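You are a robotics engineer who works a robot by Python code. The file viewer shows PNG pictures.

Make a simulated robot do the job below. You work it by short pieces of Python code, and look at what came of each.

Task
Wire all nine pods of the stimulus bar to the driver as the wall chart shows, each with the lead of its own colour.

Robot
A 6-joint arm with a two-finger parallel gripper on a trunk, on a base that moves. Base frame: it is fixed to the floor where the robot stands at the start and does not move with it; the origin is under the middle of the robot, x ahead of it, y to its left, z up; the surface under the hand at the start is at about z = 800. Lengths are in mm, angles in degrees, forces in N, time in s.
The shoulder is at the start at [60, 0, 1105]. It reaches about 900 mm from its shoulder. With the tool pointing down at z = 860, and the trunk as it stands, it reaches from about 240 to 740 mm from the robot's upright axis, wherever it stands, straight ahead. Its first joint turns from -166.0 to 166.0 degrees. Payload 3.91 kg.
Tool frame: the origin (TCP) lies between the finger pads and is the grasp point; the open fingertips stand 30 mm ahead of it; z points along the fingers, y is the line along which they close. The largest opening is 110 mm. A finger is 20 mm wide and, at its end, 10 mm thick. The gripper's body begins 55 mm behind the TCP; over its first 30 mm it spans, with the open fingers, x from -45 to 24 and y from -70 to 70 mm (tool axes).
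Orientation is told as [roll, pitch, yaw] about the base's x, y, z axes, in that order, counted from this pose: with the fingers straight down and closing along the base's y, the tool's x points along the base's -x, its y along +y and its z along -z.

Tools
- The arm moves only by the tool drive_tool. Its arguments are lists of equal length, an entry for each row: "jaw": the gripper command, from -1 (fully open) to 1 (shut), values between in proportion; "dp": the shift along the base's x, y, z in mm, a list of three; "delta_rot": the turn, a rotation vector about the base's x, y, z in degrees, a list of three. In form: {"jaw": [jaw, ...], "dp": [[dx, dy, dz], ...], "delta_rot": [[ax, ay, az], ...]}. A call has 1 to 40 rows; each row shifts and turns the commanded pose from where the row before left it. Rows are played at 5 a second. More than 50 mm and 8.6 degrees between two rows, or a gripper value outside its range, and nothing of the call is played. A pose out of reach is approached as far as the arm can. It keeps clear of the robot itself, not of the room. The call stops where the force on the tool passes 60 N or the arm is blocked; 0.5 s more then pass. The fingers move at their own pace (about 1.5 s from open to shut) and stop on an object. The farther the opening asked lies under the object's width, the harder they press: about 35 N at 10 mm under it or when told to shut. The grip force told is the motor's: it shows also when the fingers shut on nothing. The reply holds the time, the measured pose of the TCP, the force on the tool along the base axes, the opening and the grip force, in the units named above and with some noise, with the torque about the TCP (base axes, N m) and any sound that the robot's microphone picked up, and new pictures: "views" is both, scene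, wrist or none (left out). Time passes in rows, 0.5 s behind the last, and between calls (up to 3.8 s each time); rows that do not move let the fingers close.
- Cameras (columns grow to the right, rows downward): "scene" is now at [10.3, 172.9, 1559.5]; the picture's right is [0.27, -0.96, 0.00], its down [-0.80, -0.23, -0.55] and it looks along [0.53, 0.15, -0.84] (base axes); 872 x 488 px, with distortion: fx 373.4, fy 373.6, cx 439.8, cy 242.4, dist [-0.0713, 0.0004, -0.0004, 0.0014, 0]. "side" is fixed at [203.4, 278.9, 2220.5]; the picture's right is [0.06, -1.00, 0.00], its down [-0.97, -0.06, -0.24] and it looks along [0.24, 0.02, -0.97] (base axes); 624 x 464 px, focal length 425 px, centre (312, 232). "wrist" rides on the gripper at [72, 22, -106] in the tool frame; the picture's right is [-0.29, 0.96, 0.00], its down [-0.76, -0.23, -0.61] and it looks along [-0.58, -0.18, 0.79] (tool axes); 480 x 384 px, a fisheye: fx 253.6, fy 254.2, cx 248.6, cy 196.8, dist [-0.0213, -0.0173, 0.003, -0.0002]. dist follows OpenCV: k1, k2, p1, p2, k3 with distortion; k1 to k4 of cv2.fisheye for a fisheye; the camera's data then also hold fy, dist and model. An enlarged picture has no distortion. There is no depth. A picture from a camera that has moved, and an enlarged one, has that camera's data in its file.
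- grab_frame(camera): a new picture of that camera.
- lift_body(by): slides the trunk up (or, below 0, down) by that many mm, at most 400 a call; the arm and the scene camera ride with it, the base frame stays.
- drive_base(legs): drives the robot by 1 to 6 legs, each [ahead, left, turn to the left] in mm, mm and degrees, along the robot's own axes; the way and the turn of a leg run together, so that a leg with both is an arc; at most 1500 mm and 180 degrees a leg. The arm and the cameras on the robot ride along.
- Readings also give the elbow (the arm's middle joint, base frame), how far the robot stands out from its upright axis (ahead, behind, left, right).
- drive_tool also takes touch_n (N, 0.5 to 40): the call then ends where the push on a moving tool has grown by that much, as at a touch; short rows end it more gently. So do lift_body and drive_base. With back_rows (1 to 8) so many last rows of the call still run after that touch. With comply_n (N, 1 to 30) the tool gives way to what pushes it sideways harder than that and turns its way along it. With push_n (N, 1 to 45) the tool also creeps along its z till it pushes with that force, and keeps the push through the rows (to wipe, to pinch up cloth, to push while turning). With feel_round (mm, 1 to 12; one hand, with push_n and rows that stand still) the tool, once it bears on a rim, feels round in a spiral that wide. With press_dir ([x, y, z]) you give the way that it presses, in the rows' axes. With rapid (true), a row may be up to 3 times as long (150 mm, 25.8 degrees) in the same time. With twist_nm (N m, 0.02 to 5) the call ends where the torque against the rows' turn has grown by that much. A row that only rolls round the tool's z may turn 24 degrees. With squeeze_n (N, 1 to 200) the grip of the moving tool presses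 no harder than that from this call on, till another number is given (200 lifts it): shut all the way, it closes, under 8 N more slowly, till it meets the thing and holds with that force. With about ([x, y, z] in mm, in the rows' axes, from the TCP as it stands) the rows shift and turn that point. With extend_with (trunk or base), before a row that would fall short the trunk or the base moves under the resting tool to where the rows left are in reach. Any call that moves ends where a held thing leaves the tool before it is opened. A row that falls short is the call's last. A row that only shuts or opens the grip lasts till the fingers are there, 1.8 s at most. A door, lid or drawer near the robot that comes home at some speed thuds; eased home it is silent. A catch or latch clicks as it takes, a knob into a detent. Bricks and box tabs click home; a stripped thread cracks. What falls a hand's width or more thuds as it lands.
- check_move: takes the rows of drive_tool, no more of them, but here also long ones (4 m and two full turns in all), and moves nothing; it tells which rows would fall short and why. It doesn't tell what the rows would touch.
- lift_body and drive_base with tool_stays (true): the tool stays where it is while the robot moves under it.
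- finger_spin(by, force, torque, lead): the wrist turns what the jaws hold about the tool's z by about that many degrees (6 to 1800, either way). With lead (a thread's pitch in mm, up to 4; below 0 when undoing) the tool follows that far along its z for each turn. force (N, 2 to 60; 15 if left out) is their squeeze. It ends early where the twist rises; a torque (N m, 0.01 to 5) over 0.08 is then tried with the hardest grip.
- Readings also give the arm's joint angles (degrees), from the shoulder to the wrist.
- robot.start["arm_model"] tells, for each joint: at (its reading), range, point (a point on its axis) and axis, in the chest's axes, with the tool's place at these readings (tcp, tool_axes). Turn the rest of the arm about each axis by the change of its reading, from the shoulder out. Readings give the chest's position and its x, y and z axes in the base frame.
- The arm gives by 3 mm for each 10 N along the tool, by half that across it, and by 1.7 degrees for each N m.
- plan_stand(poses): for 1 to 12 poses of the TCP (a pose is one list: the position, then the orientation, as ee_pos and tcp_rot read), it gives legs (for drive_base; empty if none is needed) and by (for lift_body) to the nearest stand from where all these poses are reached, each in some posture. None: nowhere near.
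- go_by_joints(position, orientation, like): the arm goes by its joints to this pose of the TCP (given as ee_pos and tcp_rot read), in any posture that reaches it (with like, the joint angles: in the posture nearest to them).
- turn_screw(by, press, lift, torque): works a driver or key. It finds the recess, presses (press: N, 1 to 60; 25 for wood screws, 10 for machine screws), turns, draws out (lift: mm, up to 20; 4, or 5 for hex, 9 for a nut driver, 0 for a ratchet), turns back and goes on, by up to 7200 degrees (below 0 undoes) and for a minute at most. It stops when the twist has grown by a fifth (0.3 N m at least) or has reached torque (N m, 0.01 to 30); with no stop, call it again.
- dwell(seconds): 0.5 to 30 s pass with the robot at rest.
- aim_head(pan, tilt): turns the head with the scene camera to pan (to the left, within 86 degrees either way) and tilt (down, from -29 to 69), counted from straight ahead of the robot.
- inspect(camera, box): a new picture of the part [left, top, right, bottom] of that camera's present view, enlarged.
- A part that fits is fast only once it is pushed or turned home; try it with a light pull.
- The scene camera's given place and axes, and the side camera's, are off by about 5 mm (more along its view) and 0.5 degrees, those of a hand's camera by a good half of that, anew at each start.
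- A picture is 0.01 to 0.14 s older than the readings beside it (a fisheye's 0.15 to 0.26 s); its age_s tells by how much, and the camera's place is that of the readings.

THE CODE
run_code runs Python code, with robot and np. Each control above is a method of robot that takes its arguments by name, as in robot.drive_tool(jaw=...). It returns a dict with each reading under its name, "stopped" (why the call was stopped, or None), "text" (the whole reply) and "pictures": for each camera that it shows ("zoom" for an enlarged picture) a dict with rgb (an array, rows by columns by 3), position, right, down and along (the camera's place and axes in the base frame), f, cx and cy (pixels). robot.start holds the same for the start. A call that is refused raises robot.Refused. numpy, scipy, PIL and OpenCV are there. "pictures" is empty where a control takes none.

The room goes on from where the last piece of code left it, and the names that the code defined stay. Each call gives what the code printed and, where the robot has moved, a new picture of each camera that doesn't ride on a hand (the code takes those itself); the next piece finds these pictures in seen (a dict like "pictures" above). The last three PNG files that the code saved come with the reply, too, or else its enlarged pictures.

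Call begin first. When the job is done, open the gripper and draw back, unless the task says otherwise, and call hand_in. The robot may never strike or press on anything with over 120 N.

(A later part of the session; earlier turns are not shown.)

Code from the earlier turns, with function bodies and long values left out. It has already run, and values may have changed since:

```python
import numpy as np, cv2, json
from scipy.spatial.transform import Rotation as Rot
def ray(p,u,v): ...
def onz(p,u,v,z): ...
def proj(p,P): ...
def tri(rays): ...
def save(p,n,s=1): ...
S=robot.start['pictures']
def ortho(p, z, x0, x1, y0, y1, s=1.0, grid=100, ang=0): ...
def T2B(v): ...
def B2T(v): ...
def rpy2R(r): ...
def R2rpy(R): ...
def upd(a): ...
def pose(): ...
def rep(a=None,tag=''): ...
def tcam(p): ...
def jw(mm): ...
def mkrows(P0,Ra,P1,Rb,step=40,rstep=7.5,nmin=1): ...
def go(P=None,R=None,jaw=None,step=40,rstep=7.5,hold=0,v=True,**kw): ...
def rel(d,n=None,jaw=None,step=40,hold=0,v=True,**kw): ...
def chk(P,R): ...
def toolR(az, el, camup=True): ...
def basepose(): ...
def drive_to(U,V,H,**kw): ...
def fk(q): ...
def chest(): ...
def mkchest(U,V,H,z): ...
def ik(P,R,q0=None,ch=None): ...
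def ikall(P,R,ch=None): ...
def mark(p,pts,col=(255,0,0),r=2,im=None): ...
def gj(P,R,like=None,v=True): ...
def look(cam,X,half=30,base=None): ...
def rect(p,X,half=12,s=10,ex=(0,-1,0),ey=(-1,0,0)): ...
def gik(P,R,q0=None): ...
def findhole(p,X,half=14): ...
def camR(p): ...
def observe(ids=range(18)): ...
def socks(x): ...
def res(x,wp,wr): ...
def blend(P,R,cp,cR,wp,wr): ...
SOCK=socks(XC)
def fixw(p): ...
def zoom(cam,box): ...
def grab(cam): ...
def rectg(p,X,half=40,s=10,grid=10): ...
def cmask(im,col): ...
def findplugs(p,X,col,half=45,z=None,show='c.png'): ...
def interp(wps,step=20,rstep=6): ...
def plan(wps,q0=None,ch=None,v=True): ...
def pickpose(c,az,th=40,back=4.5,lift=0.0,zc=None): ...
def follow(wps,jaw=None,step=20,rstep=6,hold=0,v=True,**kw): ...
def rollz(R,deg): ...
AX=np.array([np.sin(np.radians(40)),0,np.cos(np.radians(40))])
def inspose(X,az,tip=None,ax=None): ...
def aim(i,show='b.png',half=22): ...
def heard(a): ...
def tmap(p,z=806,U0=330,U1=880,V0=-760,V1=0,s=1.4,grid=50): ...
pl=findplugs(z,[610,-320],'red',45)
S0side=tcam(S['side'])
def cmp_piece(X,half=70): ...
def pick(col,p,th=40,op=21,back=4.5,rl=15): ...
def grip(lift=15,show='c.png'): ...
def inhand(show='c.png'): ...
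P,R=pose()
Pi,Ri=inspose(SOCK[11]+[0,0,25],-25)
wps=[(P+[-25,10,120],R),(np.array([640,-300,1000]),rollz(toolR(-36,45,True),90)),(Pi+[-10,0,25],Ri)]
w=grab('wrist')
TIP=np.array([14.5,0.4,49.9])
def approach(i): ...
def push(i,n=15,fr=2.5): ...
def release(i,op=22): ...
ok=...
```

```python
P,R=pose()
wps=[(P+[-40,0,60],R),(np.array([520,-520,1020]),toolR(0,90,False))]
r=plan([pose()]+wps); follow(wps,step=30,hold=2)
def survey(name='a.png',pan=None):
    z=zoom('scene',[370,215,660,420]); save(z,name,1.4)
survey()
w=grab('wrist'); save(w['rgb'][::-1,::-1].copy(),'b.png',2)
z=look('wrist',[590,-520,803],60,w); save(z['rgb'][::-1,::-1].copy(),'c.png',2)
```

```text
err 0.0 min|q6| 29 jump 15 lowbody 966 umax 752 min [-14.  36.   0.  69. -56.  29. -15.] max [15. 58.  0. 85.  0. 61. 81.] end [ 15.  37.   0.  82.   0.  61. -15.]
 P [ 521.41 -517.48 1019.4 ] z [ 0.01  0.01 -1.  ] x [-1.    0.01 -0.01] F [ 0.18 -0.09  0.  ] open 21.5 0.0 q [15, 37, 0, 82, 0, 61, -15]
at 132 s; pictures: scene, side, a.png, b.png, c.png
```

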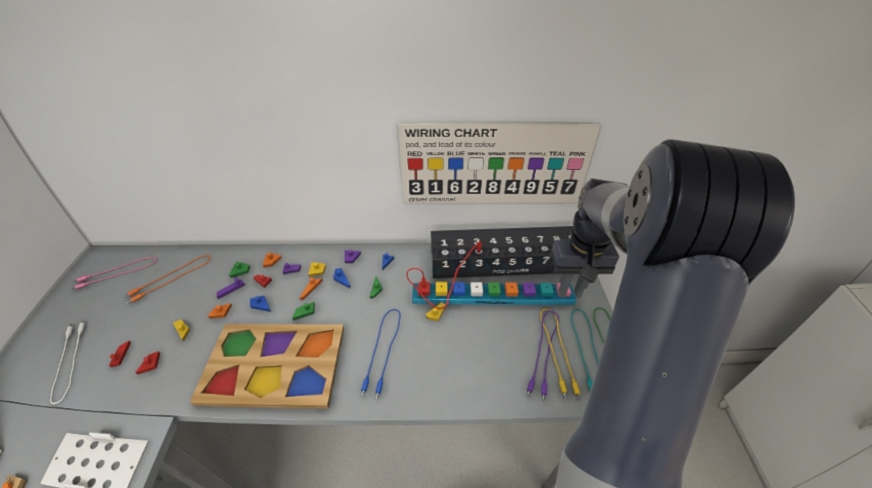

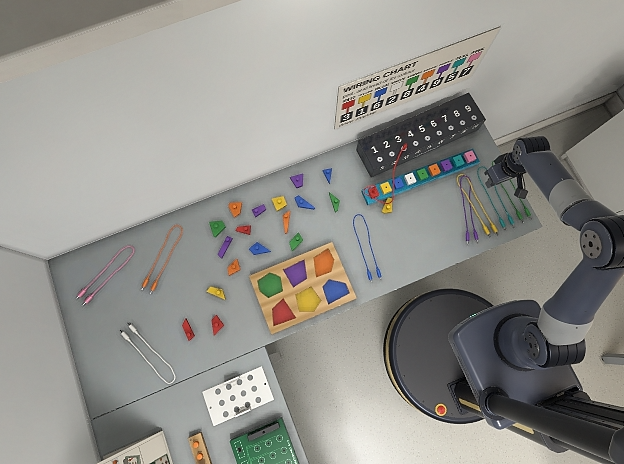

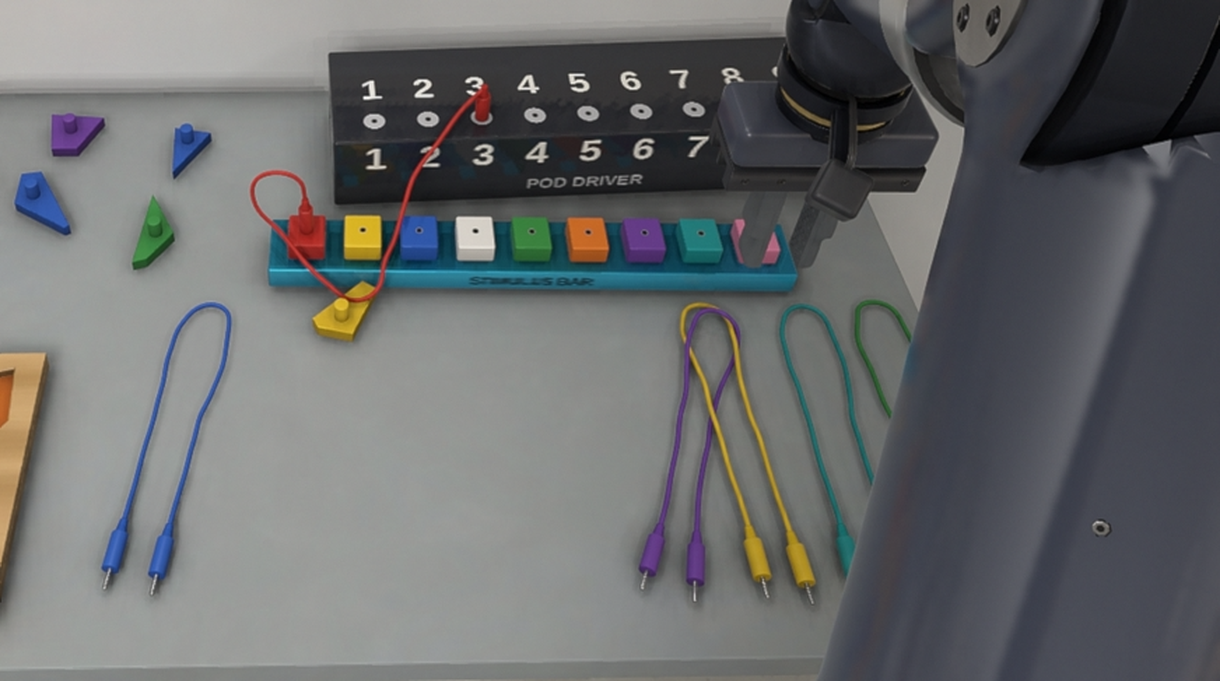

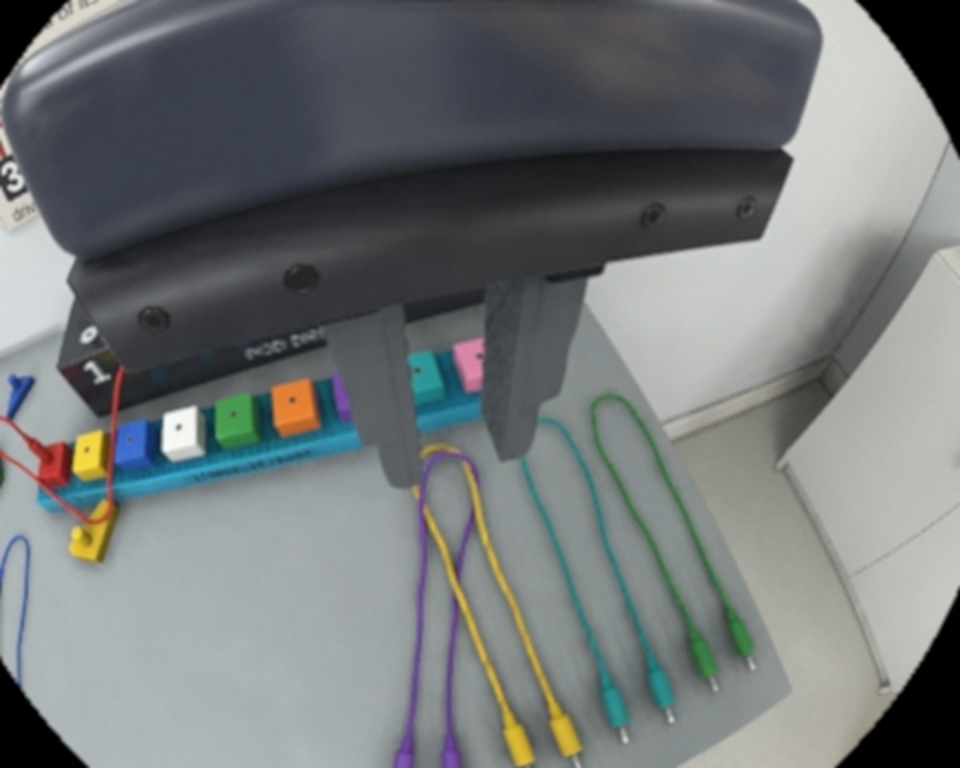

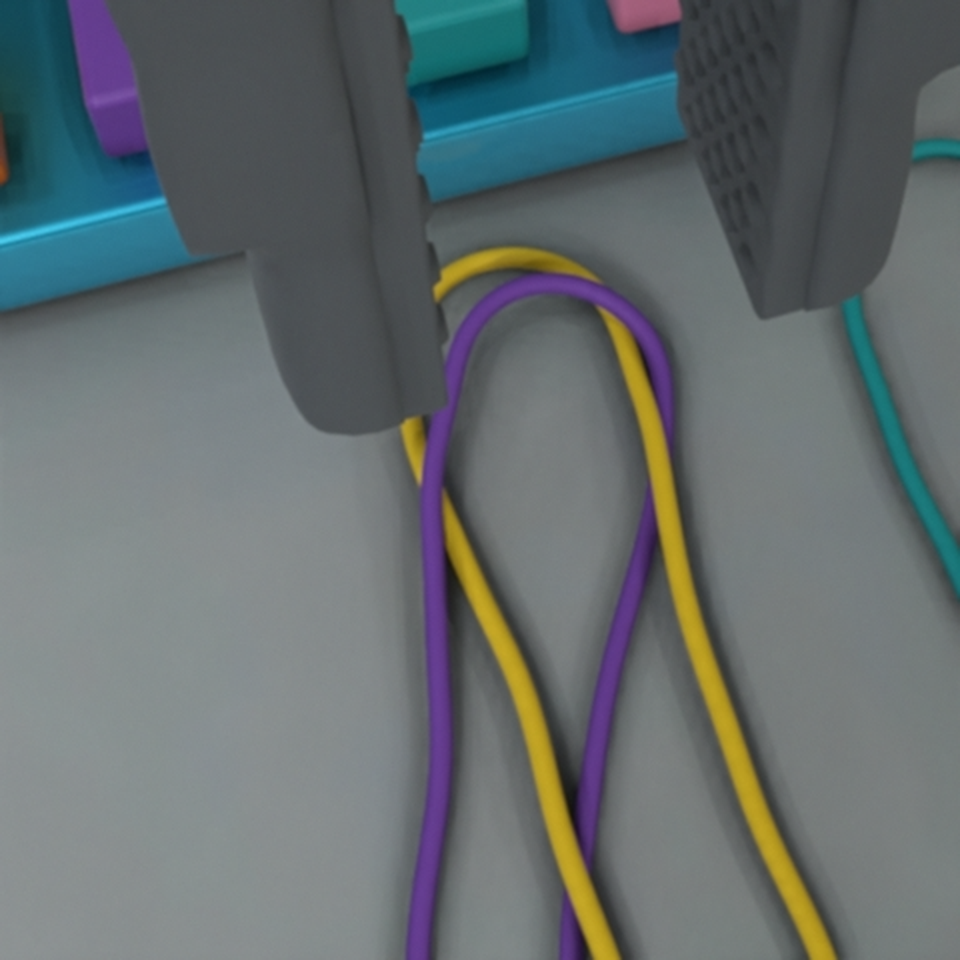

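```python
def hover(X,az,el=65,dist=95,ahead=12):
    R=toolR(az,el,True); p=np.array([np.cos(np.radians(az)),np.sin(np.radians(az)),0])
    return np.array([X[0],X[1],806.])-dist*R[:,2]-ahead*p,R
w=grab('wrist')
H=hover([425,-475],175); r=plan([pose(),H]); follow([H],step=25,hold=2)
w=grab('wrist'); save(w['rgb'][::-1,::-1].copy(),'a.png',1.5)
z=look('wrist',[425,-475,806],60,w); pl=findplugs(z,[425,-475],'purple',55)
for p in pl:
    Pp,Rp=pickpose(p['c'],p['az']); plan([pose(),(Pp,Rp)])
```

```text
err 0.0 min|q6| 61 jump 4 lowbody 931 umax 570 min [ 10.  37.   0.  77.  -2.  61. -15.] max [15. 56.  0. 82.  0. 72. -4.] end [10. 56.  0. 77. -2. 72. -4.]
 P [ 476.68 -478.86  891.5 ] z [-0.43  0.03 -0.9 ] x [-0.9   0.07  0.43] F [-0.01  0.45 -0.6 ] open 21.5 0.2 q [10, 56, 0, 77, -2, 72, -4]  
plug [ 412.63 -451.4   806.  ] az 154.8 L 26.4 W 11.6
plug [ 406.13 -479.53  806.  ] az 166.0 L 26.7 W 11.8
err 0.0 min|q6| 72 jump 4 lowbody 832 umax 567 min [10. 56.  0. 68. -3. 72. -4.] max [14. 73.  0. 77.  8. 89.  7.] end [14. 73.  0. 68.  8. 89.  7.]
err 0.0 min|q6| 72 jump 5 lowbody 832 umax 567 min [10. 56.  0. 67. -3. 72. -4.] max [13. 73.  0. 77.  0. 90.  0.] end [13. 73.  0. 67.  0. 90.  0.]
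at 133 s; pictures: scene, side, a.png, c.png
```

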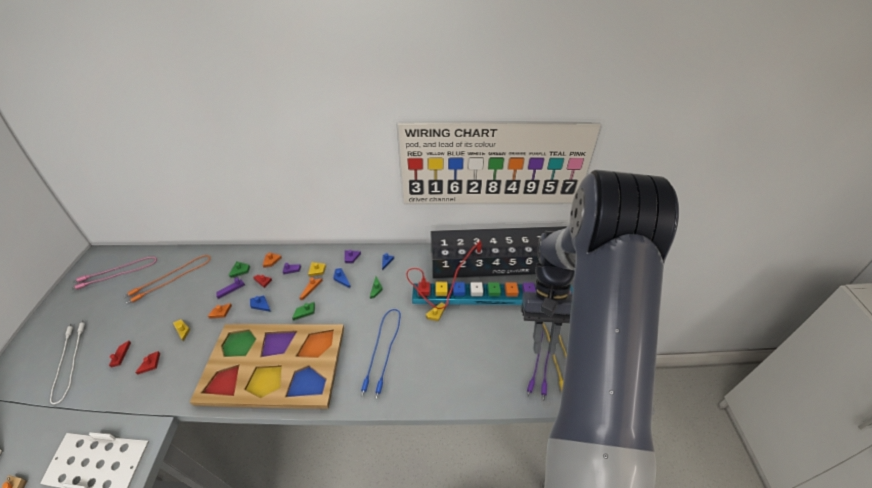

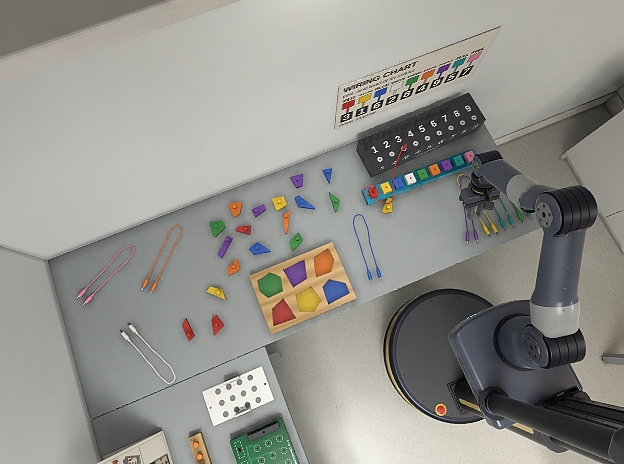

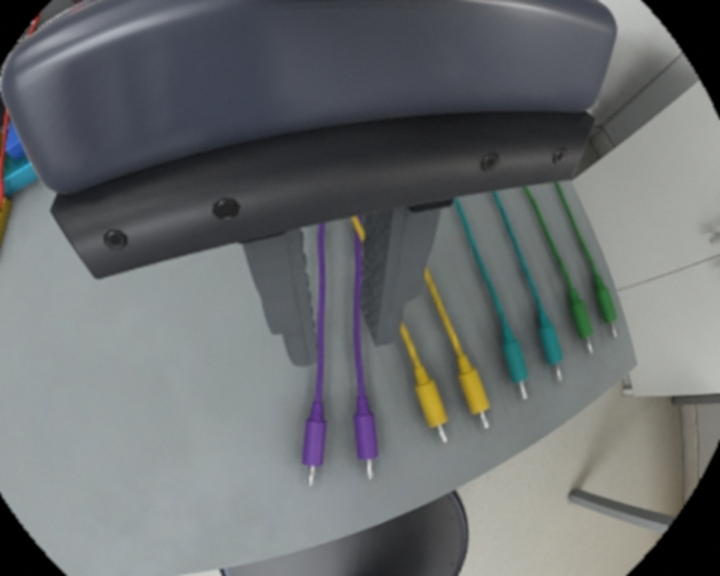

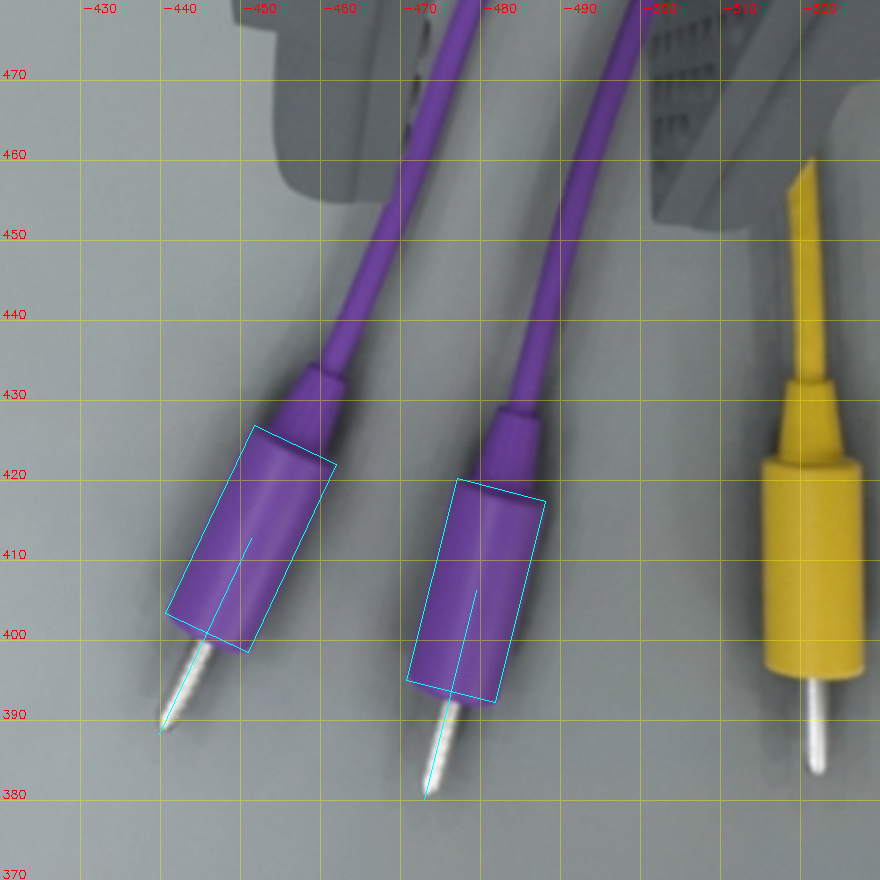

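```python
p=pick('purple',pl[0],op=19); grip()
def carry_plan(i,az,mids=(),lift=50,roll=None,above=35):
    P,R=pose(); Pi,Ri=inspose(SOCK[i]+[0,0,above],az); Pi=Pi+[-8,0,0]
    P1=P+[0,0,lift]; wps=[(P1,R)]
    rv=Rot.from_matrix(Ri@R.T).as_rotvec()
    if roll is not None:
        ang=np.linalg.norm(rv); ax=rv/ang
        if np.sign(ax@R[:,2])!=roll: rv=ax*(ang-2*np.pi)
    pts=[P1]+[np.array(m,float) for m in mids]+[Pi]
    if not mids: m=(P1+Pi)/2; m[2]=max(m[2],Pi[2]+5); pts=[P1,m,Pi]
    L=np.r_[0,np.cumsum([np.linalg.norm(b-a) for a,b in zip(pts[:-1],pts[1:])])]
    for f in sorted(set(list(L[1:]/L[-1])+[.25,.5,.75])):
        Q=np.array([np.interp(f*L[-1],L,[q[k] for q in pts]) for k in range(3)])
        wps.append((Q,Rot.from_rotvec(rv*f).as_matrix()@R))
    r=plan([pose()]+wps+[inspose(SOCK[i]-[0,0,14],az)]); return wps,r
for az in(-25,0,15,25): carry_plan(6,az)
```

```text
err 0.0 min|q6| 72 jump 5 lowbody 863 umax 567 min [10. 56.  0. 68. -3. 72. -4.] max [14. 70.  0. 77.  8. 92.  7.] end [14. 70.  0. 68.  8. 92.  7.]
plug [ 409.08 -451.47  806.  ] az 149.9 L 25.5 W 8.9
resid [  0.09  -1.07 -10.4 ]
corner [ 412.22 -454.41  799.84] True
 P [ 428.83 -462.58  841.3 ] z [-0.66  0.38 -0.64] x [-0.56  0.32  0.77] F [ 0.5  -0.35 -0.1 ] open 10.6 34.9 q [16, 71, 0, 70, 11, 88, 9]  
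err 0.0 min|q6| 14 jump 36 lowbody 846 umax 684 min [  3.  47.   0.  70. -96.  14.   9.] max [ 16.  71.   0.  88.  11.  92. 113.] end [  3.  59.   0.  85. -96.  14. 113.]
err 0.0 min|q6| 7 jump 55 lowbody 846 umax 676 min [  11.   47.    0.   70.    8.    7. -127.] max [ 16.  71.   0.  89. 118.  92.  10.] end [  11.   58.    0.   86.  118.    8. -127.]
err 0.0 min|q6| 19 jump 21 lowbody 846 umax 681 min [  13.   48.    0.   70.    9.   19. -109.] max [16. 71.  0. 86. 85. 92. 10.] end [  16.   59.    0.   83.   85.   19. -109.]
err 0.0 min|q6| 27 jump 16 lowbody 846 umax 684 min [  14.   49.    0.   70.    9.   27. -107.] max [18. 71.  0. 83. 73. 92. 10.] end [  18.   61.    0.   79.   73.   27. -107.]
at 141 s; pictures: scene, side, b.png, c.png
```

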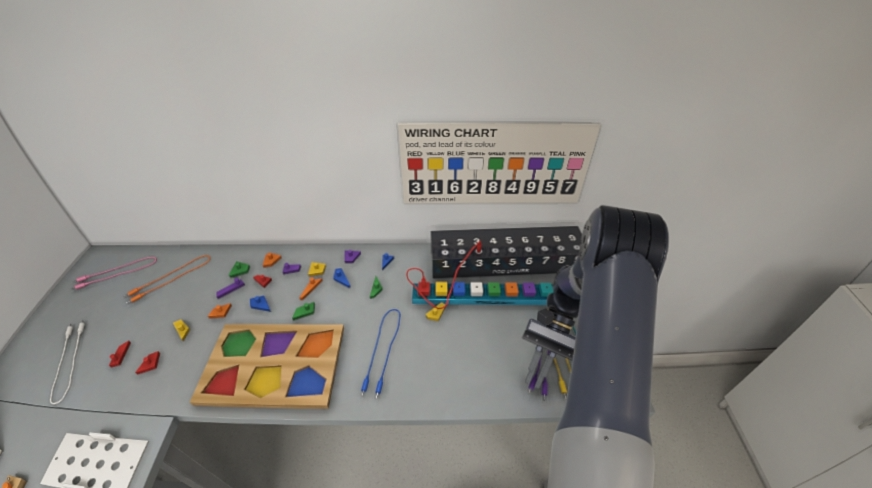

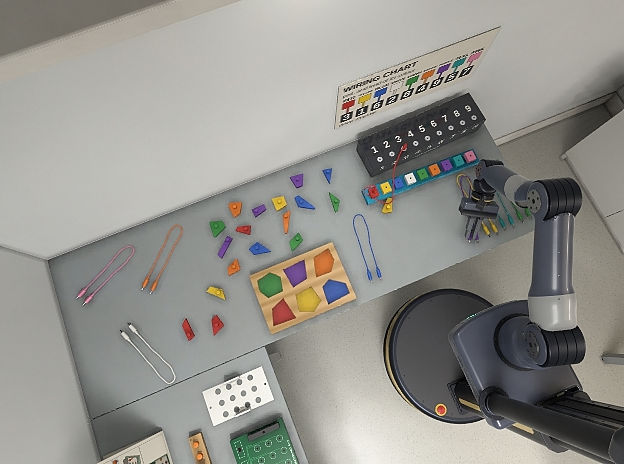

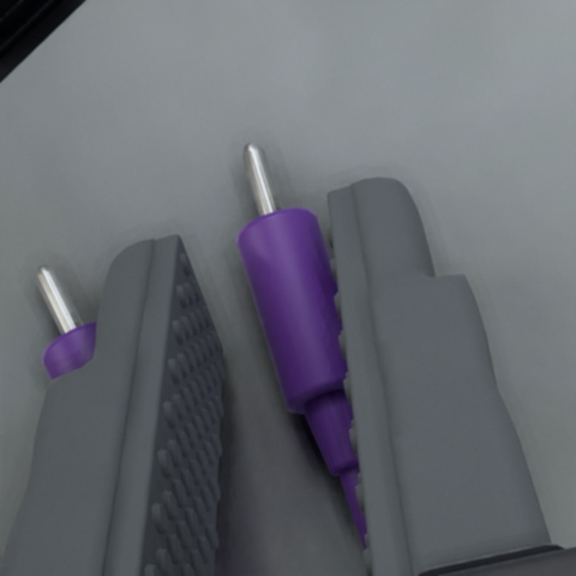

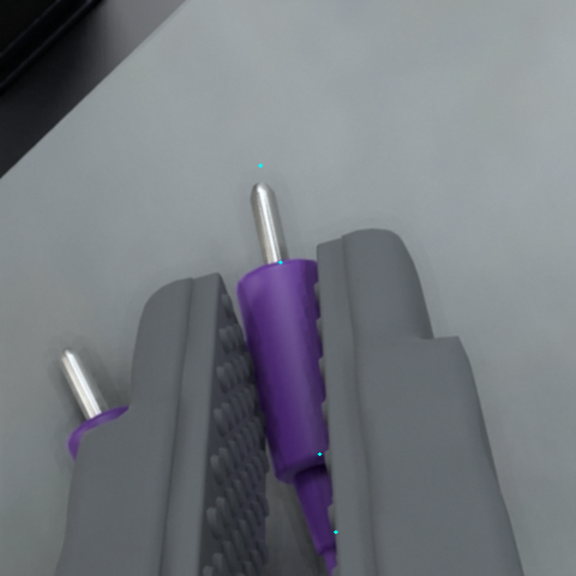

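```python
TIP0=np.array([14.5,0.4,49.9]); AX0=AX.copy(); UP0=np.array([AX0[2],0,-AX0[0]])
def shoulder_off(col,z):
    X=z['P']+z['R']@(TIP0-14*AX0+5.5*UP0)
    im,P=rect(z,X,12,10,ex=z['R'][:,1],ey=-z['R']@AX0); m=cmask(im,col)
    if col=='white':
        g=cv2.GaussianBlur(im.mean(2).astype(np.float32),(0,0),1.5); prof=g[:,75:95].mean(1); k=int(np.argmax(np.abs(np.gradient(prof))[40:200]))+40; return (119.5-k)/10-0.6
    rows=np.where(m[:,60:180].sum(1)>45)[0]
    return (119.5-rows[0])/10 if len(rows) else None
z=inhand(None); print(shoulder_off('purple',z))
rel([0,0,-11],step=4,v=False); rel([0,0,-7],n=7,touch_n=3)
rel([0,0,0.3],jaw=jw(18),hold=2)
P,R=pose(); pdir=R@AX0
rel(-2.6*pdir,hold=2)
z=inhand('a.png'); print(shoulder_off('purple',z),z['P']+z['R']@[-10,0,30])
z=grip(); print(shoulder_off('purple',z))
```

```text
-2.55
 P [ 427.13 -462.43  826.5 ] z [-0.66  0.39 -0.64] x [-0.55  0.32  0.77] F [-0.13 -0.05 -0.1 ] open 10.6 35.0 q [16, 72, 0, 70, 11, 87, 9] STOP stopped in row 6: the force on the tool changed by as much as was asked; the commanded pose now lies on the row's line, as far along as the tool got
 P [ 428.41 -461.83  827.5 ] z [-0.66  0.39 -0.64] x [-0.55  0.32  0.77] F [ 0.68 -0.66  1.2 ] open 17.6 0.1 q [16, 73, 0, 69, 11, 87, 9]  
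 P [ 427.79 -462.19  827.8 ] z [-0.66  0.39 -0.64] x [-0.55  0.32  0.77] F [-0.76 -0.19 -0.5 ] open 17.6 0.0 q [16, 73, 0, 69, 11, 88, 9]  
-1.65 [ 413.49 -454.09  800.54]
 P [ 430.4 -463.   842.6] z [-0.67  0.38 -0.64] x [-0.55  0.32  0.77] F [ 0.23 -0.22  0.8 ] open 10.5 35.2 q [16, 71, 0, 70, 11, 89, 9]  
-1.65
at 148 s; pictures: scene, side, a.png, c.png
```

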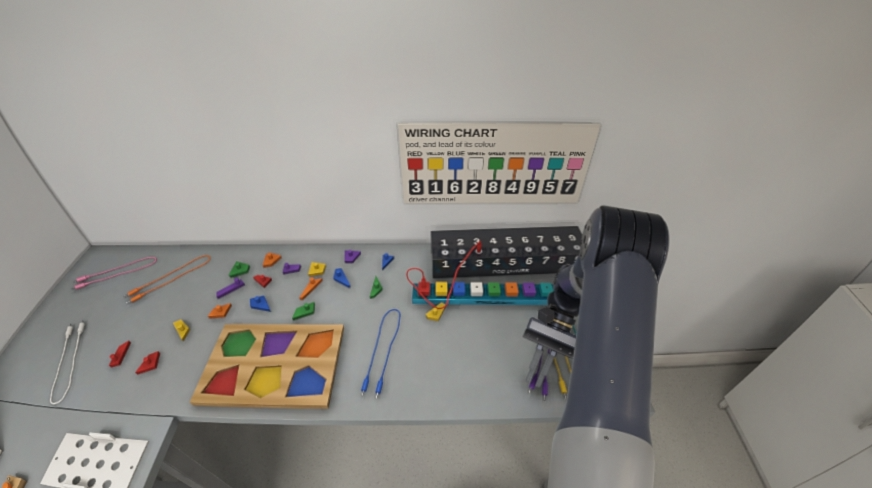

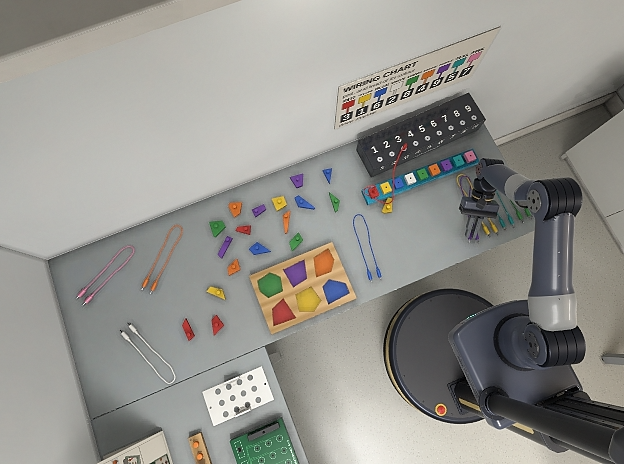

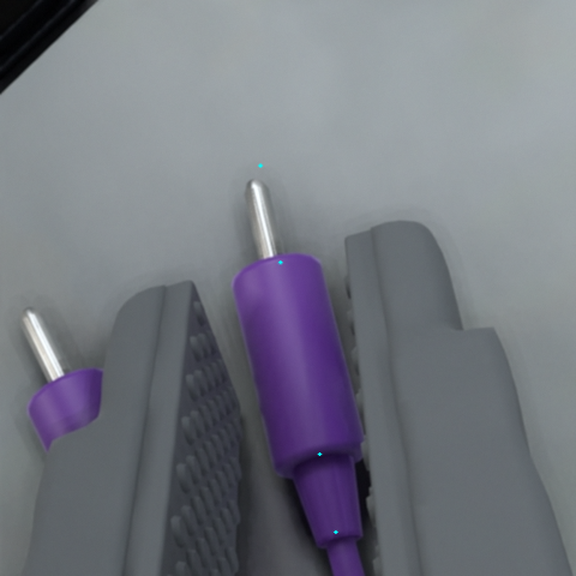

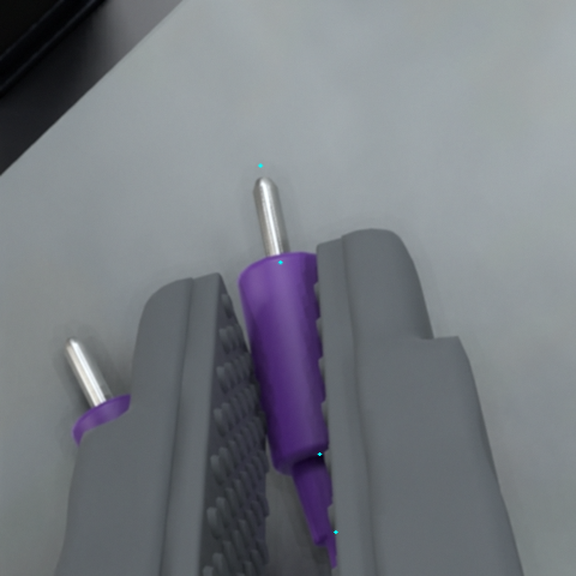

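```python
TIP=TIP0-1.6*AX0
wps,r=carry_plan(6,25)
def carry(wps,i,col=None,**kw):
    a=follow(wps,step=12,rstep=5,hold=2,**kw)
    w=grab('wrist'); save(w['rgb'][::-1,::-1].copy(),'c.png',1.5)
    if col: z=inhand(None); print('shoulder',shoulder_off(col,z))
    aim(i,'b.png',35); return a
carry(wps,6,'purple'); survey()
```

```text
err 0.0 min|q6| 27 jump 16 lowbody 847 umax 684 min [  14.   49.    0.   69.    9.   27. -108.] max [18. 71.  0. 83. 74. 93. 10.] end [  18.   61.    0.   79.   74.   27. -108.]
 P [ 642.64 -496.76  921.3 ] z [ 0.58  0.27 -0.76] x [-0.69 -0.32 -0.65] F [-1.03  0.16  0.2 ] open 10.5 34.4 q [18, 54, 0, 82, 67, 29, -100]  
shoulder -1.75
hole [ 669.85 -487.52  840.22] 0.94 tip [ 661.6  -487.88  874.86] off [  8.25   0.36 -34.64] ax [ 0.  0. -1.]
at 155 s; pictures: scene, side, c.png, b.png, a.png
```

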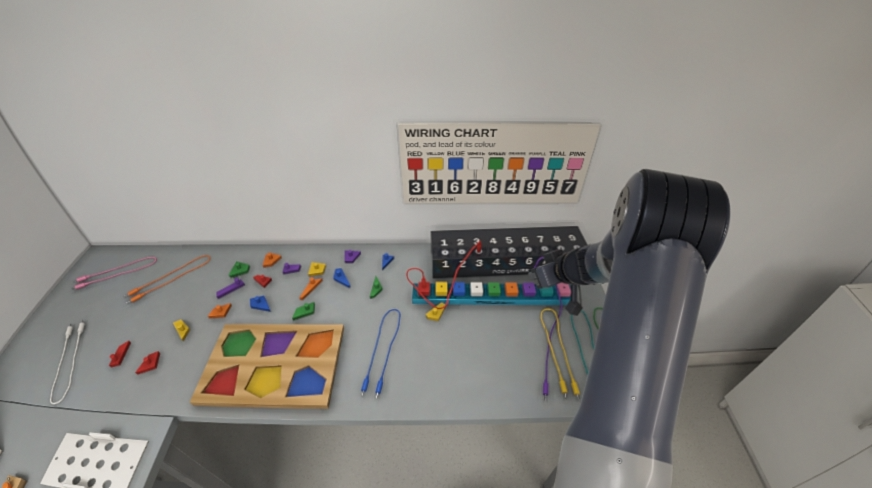

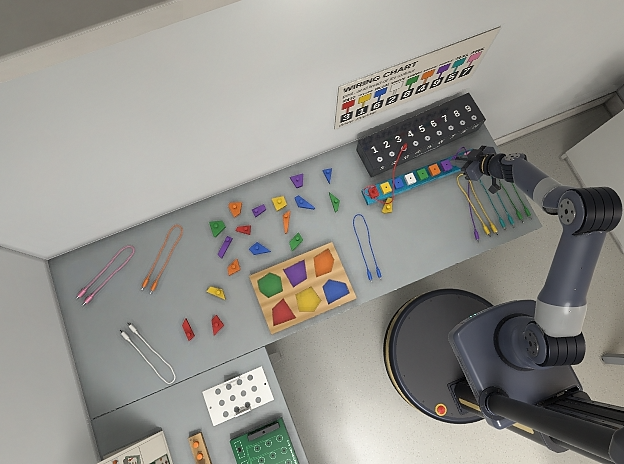

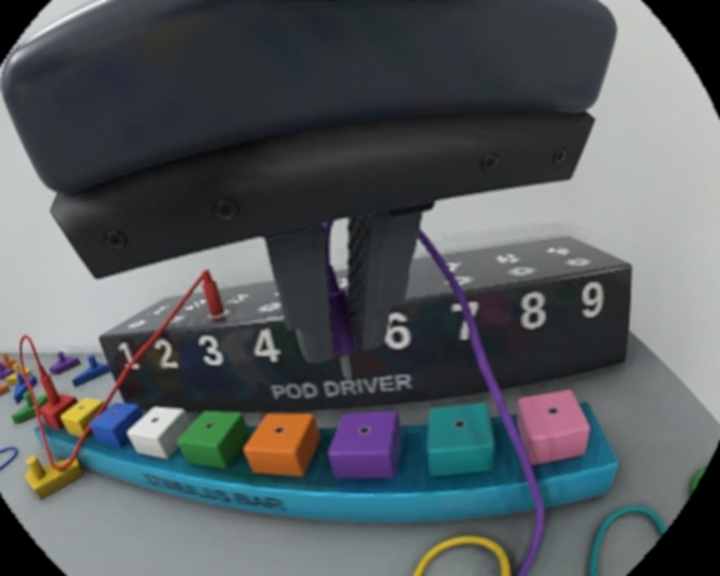

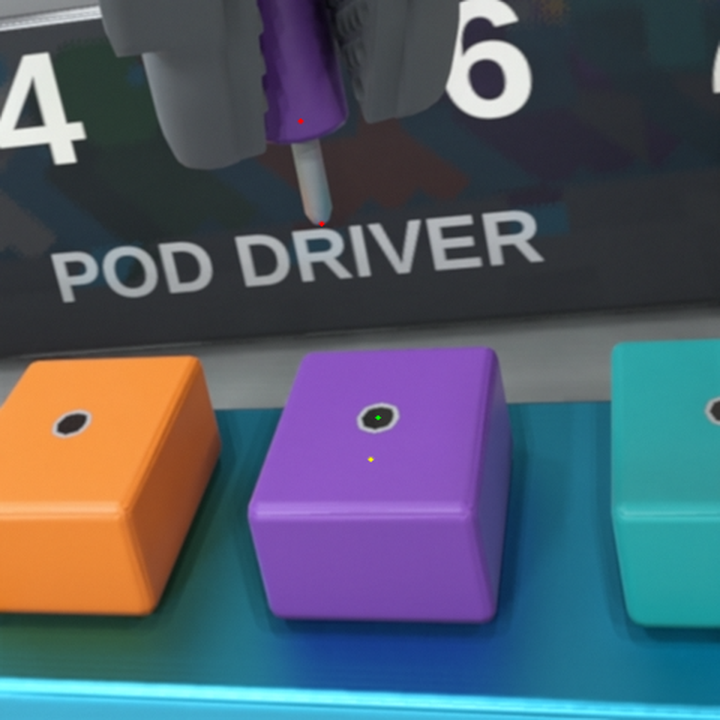

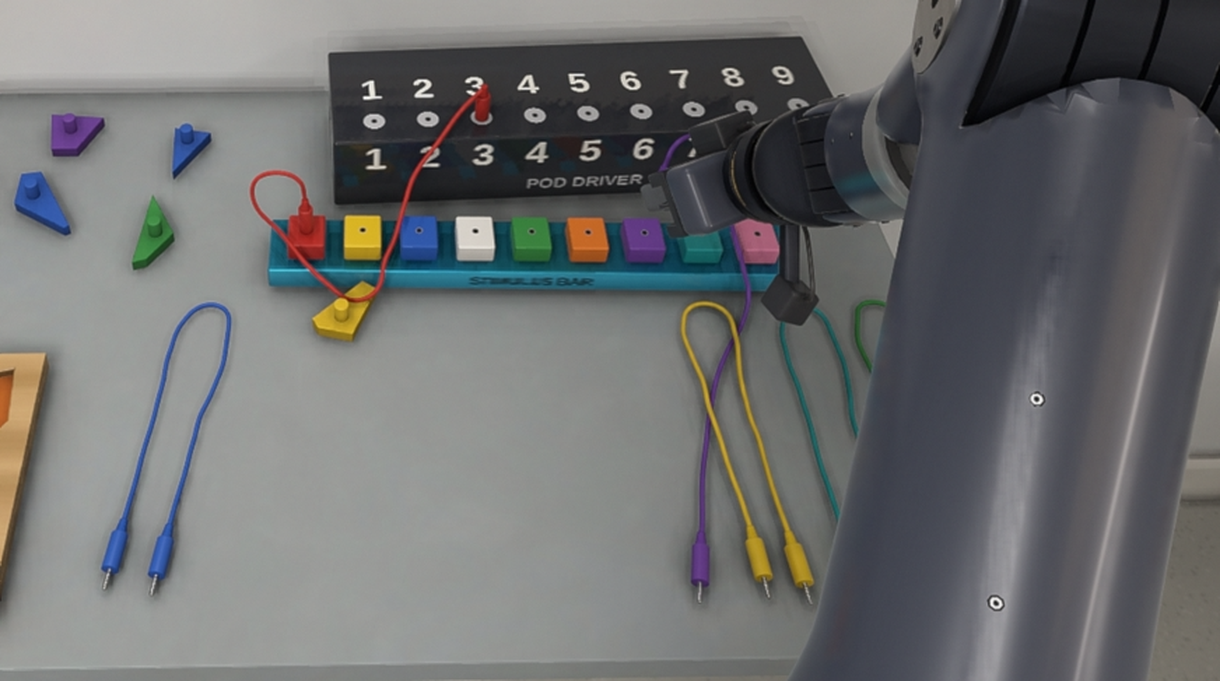

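```python
def insert(i):
    ok=approach(i)
    if not ok: print('not aligned'); return False
    ok=push(i); print('home',ok)
    if ok: release(i)
    return ok
ok=insert(6)
```

```text
hole [ 669.85 -487.52  840.22] 0.94 tip [ 661.6  -487.88  874.86] off [  8.25   0.36 -34.64] ax [ 0.  0. -1.]
hole [ 670.08 -487.94  840.42] 0.95 tip [ 669.9  -486.19  845.21] off [ 0.18 -1.75 -4.8 ] ax [ 0.  0. -1.]
hole [ 669.9  -487.14  840.58] 0.93 tip [ 669.87 -487.86  843.95] off [ 0.03  0.73 -3.37] ax [-0.  0. -1.]
['mean force: [-0.96, -0.63, 6.55]', 'the tool went since the first touch: [-2.6, -1.6, -14.1]', 'heard: snap'] stopped in row 3: it sank and bears again, or is held from two sides; the commanded pose is now the measured one
depth [ 1.07 -0.22 13.12] ax [ 0.03  0.01 -1.  ] F [-1.1, -2.3, 2.3]
home True
 P [ 621.05 -509.5   911.7 ] z [ 0.61  0.28 -0.74] x [-0.67 -0.31 -0.67] F [-0.72  0.34 -0.1 ] open 21.5 0.1 q [21, 54, 0, 87, 77, 30, -113]  
[]
at 164 s; pictures: scene, side, a.png, b.png, c.png
```

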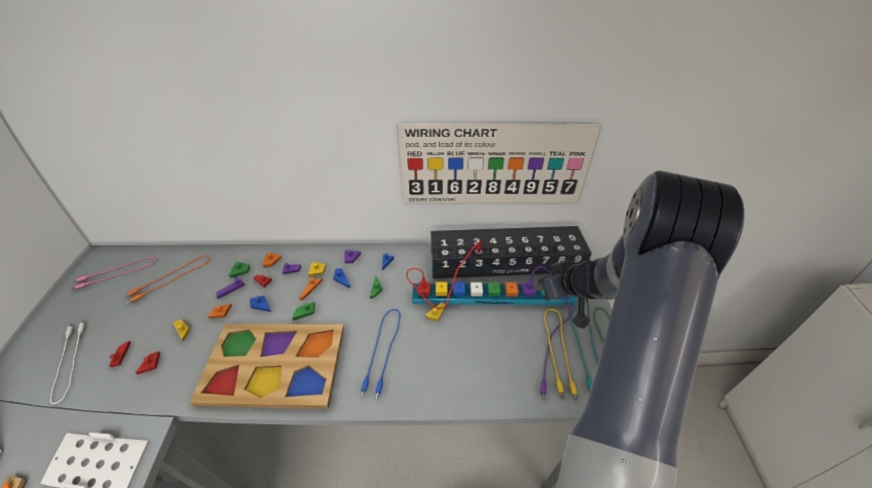

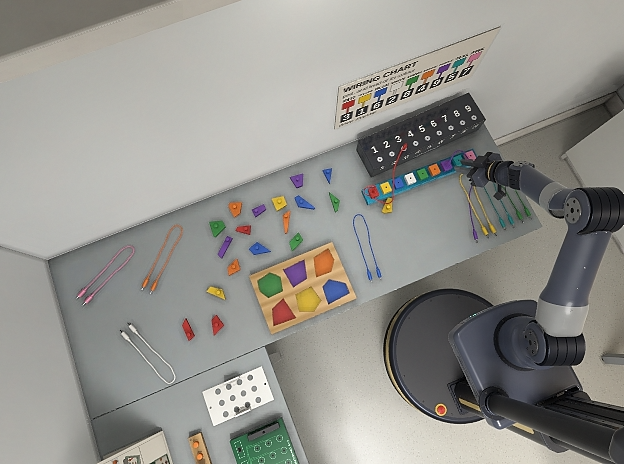

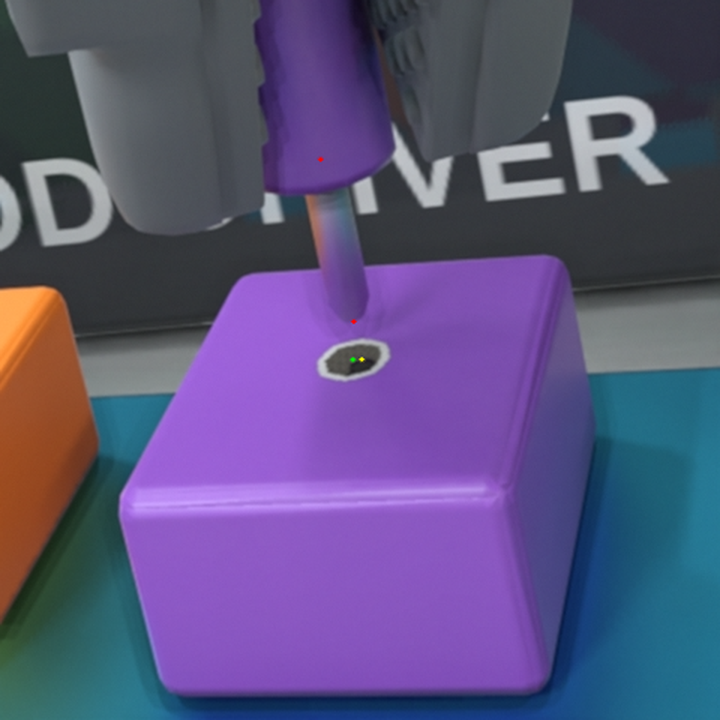

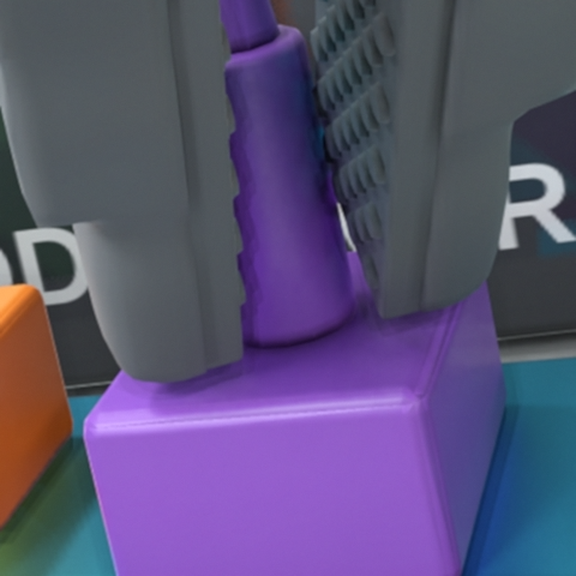

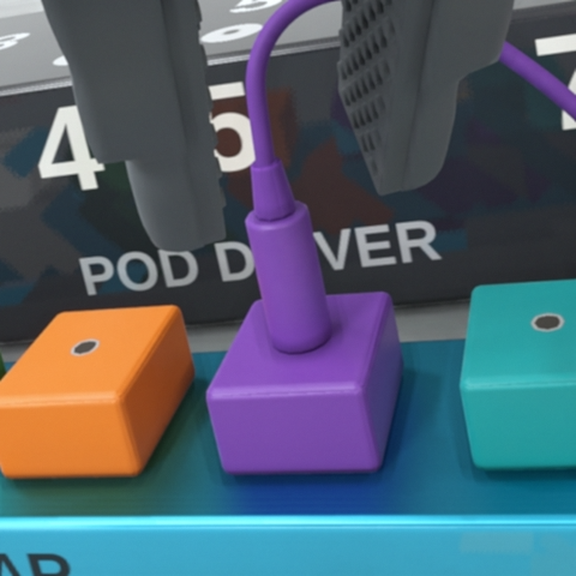

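```python
def to_hover(X,az,col,el=65,via=None,half=55):
    P,R=pose(); H=hover(X,az,el)
    wps=[(P+[-35,0,45],R)] if P[0]>590 and P[2]<1000 else []
    if via: wps+=via
    m=(wps[-1][0] if wps else P)*0.3+H[0]*0.7; m[2]=max(m[2],950)
    wps+=[(m,H[1]),H]
    r=plan([pose()]+wps); assert r['err']<1 and r['jump']<40
    a=follow(wps,step=25,rstep=7,hold=2,v=False); assert not a['stopped'],a['stopped']
    w=grab('wrist'); save(w['rgb'][::-1,::-1].copy(),'a.png',1.5)
    z=look('wrist',[X[0],X[1],806],half+5,w); return findplugs(z,X,col,half)
def pick(col,p,th=40,op=20,back=4.8):
    Pp,Rp=pickpose(p['c'],p['az'],th,back)
    w=grab('wrist'); P,R=pose(); e=P-w['P']
    wps=[(Pp+e+[0,0,35],Rp),(Pp+e+[0,0,16],Rp)]
    r=plan([pose()]+wps); assert r['err']<1 and r['jump']<30
    a=follow(wps,jaw=jw(op),hold=2,v=False); assert not a['stopped'],a['stopped']
    w=grab('wrist'); d=Pp-w['P']; print('resid',d)
    rel([d[0]*.7,d[1]*.7,d[2]+4],step=4,v=False,touch_n=3)
    a=rel([0,0,-9],n=9,touch_n=3,v=False)
    for k in range(2):
        z=inhand('b.png'); off=shoulder_off(col,z); C=z['P']+z['R']@[-10,0,30]; print('corner',C,bool(a['stopped']),'off',off)
        if off is None or -1.0<off<1.8 or abs(off)>6 or C[2]>802 or k==1: break
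        rel([0,0,2],v=False); rel((off-0.3)*(z['R']@AX0)*[1,1,0],hold=1,v=False); a=rel([0,0,-6],n=6,touch_n=3,v=False)
    return C[2]<801.8 and off is not None and -2<off<2.5
def grip(col,lift=15):
    global TIP
    a=rel([0,0,0.3],jaw=1,hold=4,v=False)
    a=rel([0,0,lift],step=6,hold=1); TIP=TIP0
    z=inhand(None); off=shoulder_off(col,z); print('held off',off)
    if off is not None and abs(off)<4: TIP=TIP0+off*AX0
    inhand('b.png'); return 9.5<a['opening']<11.5
pl=to_hover([406,-480],166,'purple')
ok=pick('purple',pl[0]) and grip('purple'); print(ok)
for az in(0,15,25): carry_plan(17,az)
```

```text
err 0.0 min|q6| 29 jump 20 lowbody 930 umax 654 min [  13.   42.    0.   72.    0.   29. -112.] max [23. 55.  0. 94. 77. 81.  1.] end [13. 55.  0. 81.  0. 69.  0.]
plug [ 407.48 -477.39  806.  ] az 166.3 L 26.1 W 11.7
err 0.0 min|q6| 69 jump 6 lowbody 848 umax 546 min [13. 55.  0. 67.  0. 69.  0.] max [13. 71.  0. 82.  0. 92.  0.] end [13. 71.  0. 67.  0. 91.  0.]
resid [ -4.01   1.26 -16.41]
corner [ 411.16 -477.83  800.63] True off -0.35
 P [ 426.29 -482.31  842.6 ] z [-0.74  0.18 -0.64] x [-0.62  0.15  0.77] F [ 0.04  0.09 -0.1 ] open 10.7 34.7 q [13, 71, 0, 68, 0, 90, 0]  
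held off -0.55
True
err 0.0 min|q6| 28 jump 7 lowbody 848 umax 788 min [ 13.  54.   0.  47.  -0.  28. -47.] max [23. 71.  0. 70. 32. 95.  0.] end [ 23.  71.   0.  47.  32.  28. -47.]
err 0.0 min|q6| 41 jump 7 lowbody 848 umax 793 min [ 13.  55.   0.  40.  -0.  41. -66.] max [26. 74.  0. 70. 40. 95.  0.] end [ 26.  74.   0.  40.  40.  41. -66.]
err 0.0 min|q6| 51 jump 7 lowbody 848 umax 796 min [ 13.  56.   0.  32.  -0.  51. -73.] max [28. 78.  0. 70. 41. 95.  0.] end [ 27.  78.   0.  32.  41.  51. -73.]
at 176 s; pictures: scene, side, a.png, c.png, b.png
```

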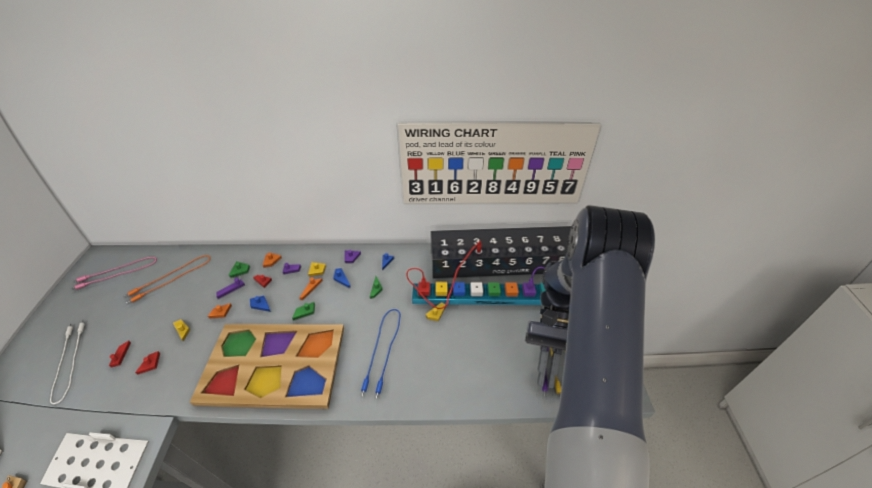

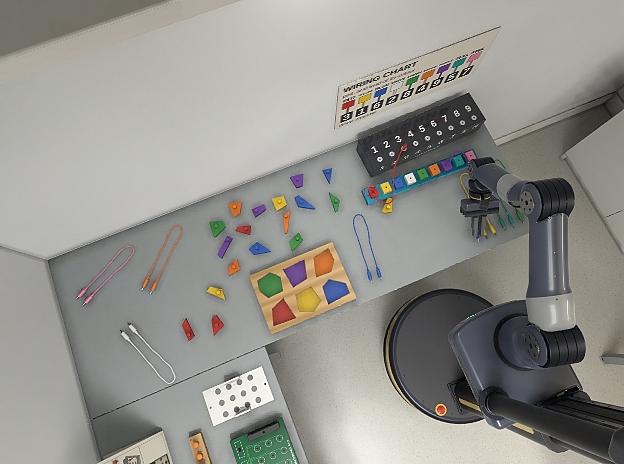

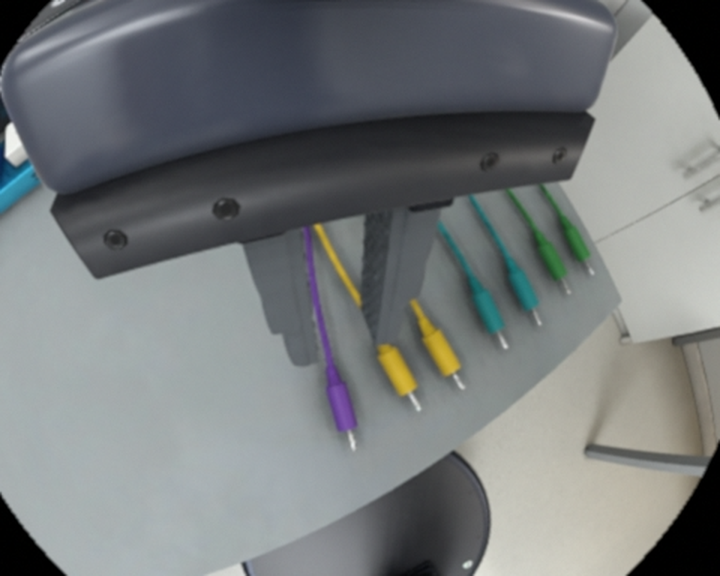

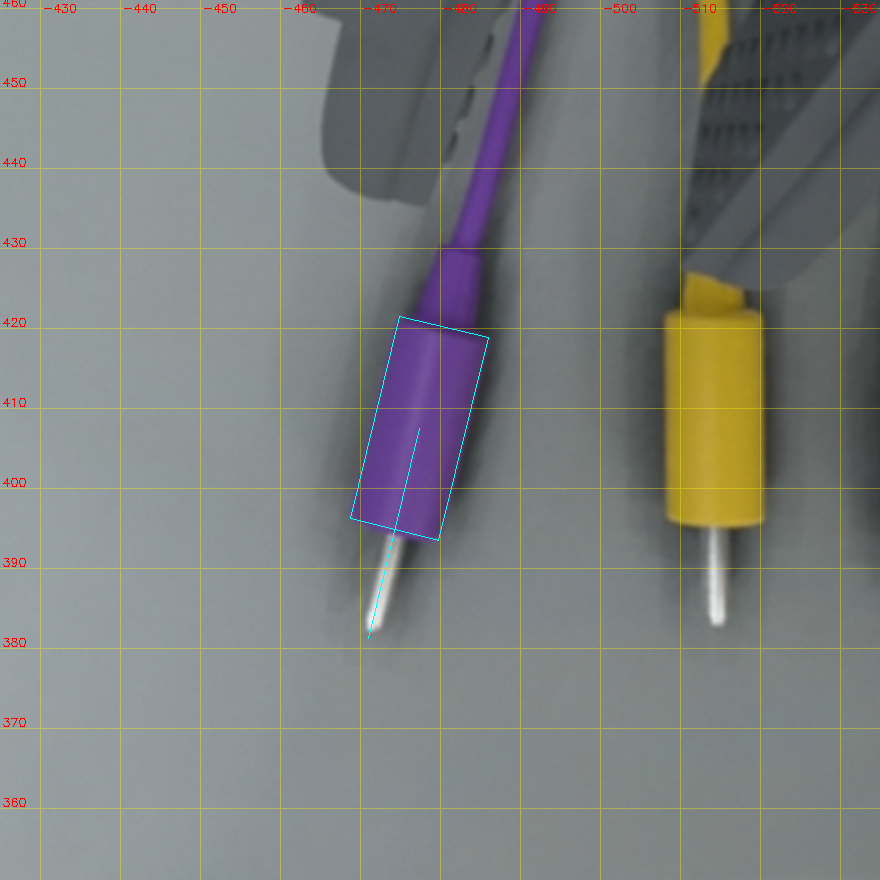

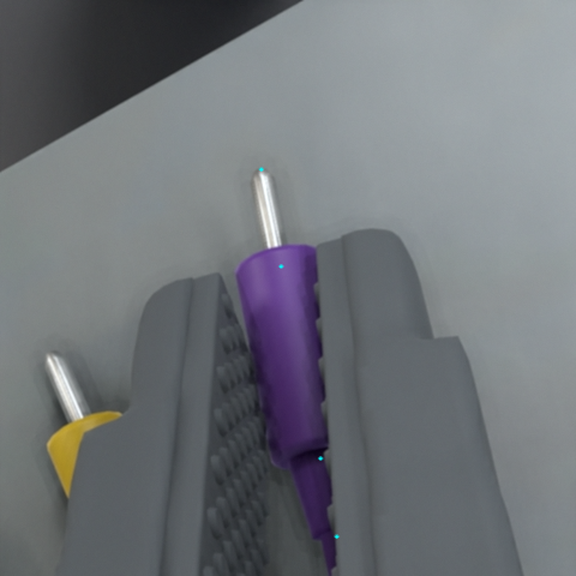

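```python
wps,r=carry_plan(17,0,mids=[(520,-480,990),(680,-570,1020)],lift=60)
carry(wps,17,'purple'); survey()
```

```text
err 0.0 min|q6| 28 jump 9 lowbody 848 umax 788 min [ 11.  50.   0.  47.   0.  28. -47.] max [23. 71.  0. 71. 32. 95.  0.] end [ 23.  71.   0.  47.  32.  28. -47.]
 P [ 754.41 -635.71  958.7 ] z [ 0.64 -0.   -0.77] x [-0.77 -0.   -0.64] F [-0.22 -0.45 -0.4 ] open 10.7 35.0 q [23, 65, 0, 50, 29, 30, -44]  
shoulder -0.65
hole [ 781.03 -636.2   877.21] 0.96 tip [ 775.82 -635.32  911.09] off [  5.22  -0.88 -33.88] ax [-0. -0. -1.]
at 186 s; pictures: scene, side, c.png, b.png, a.png
```

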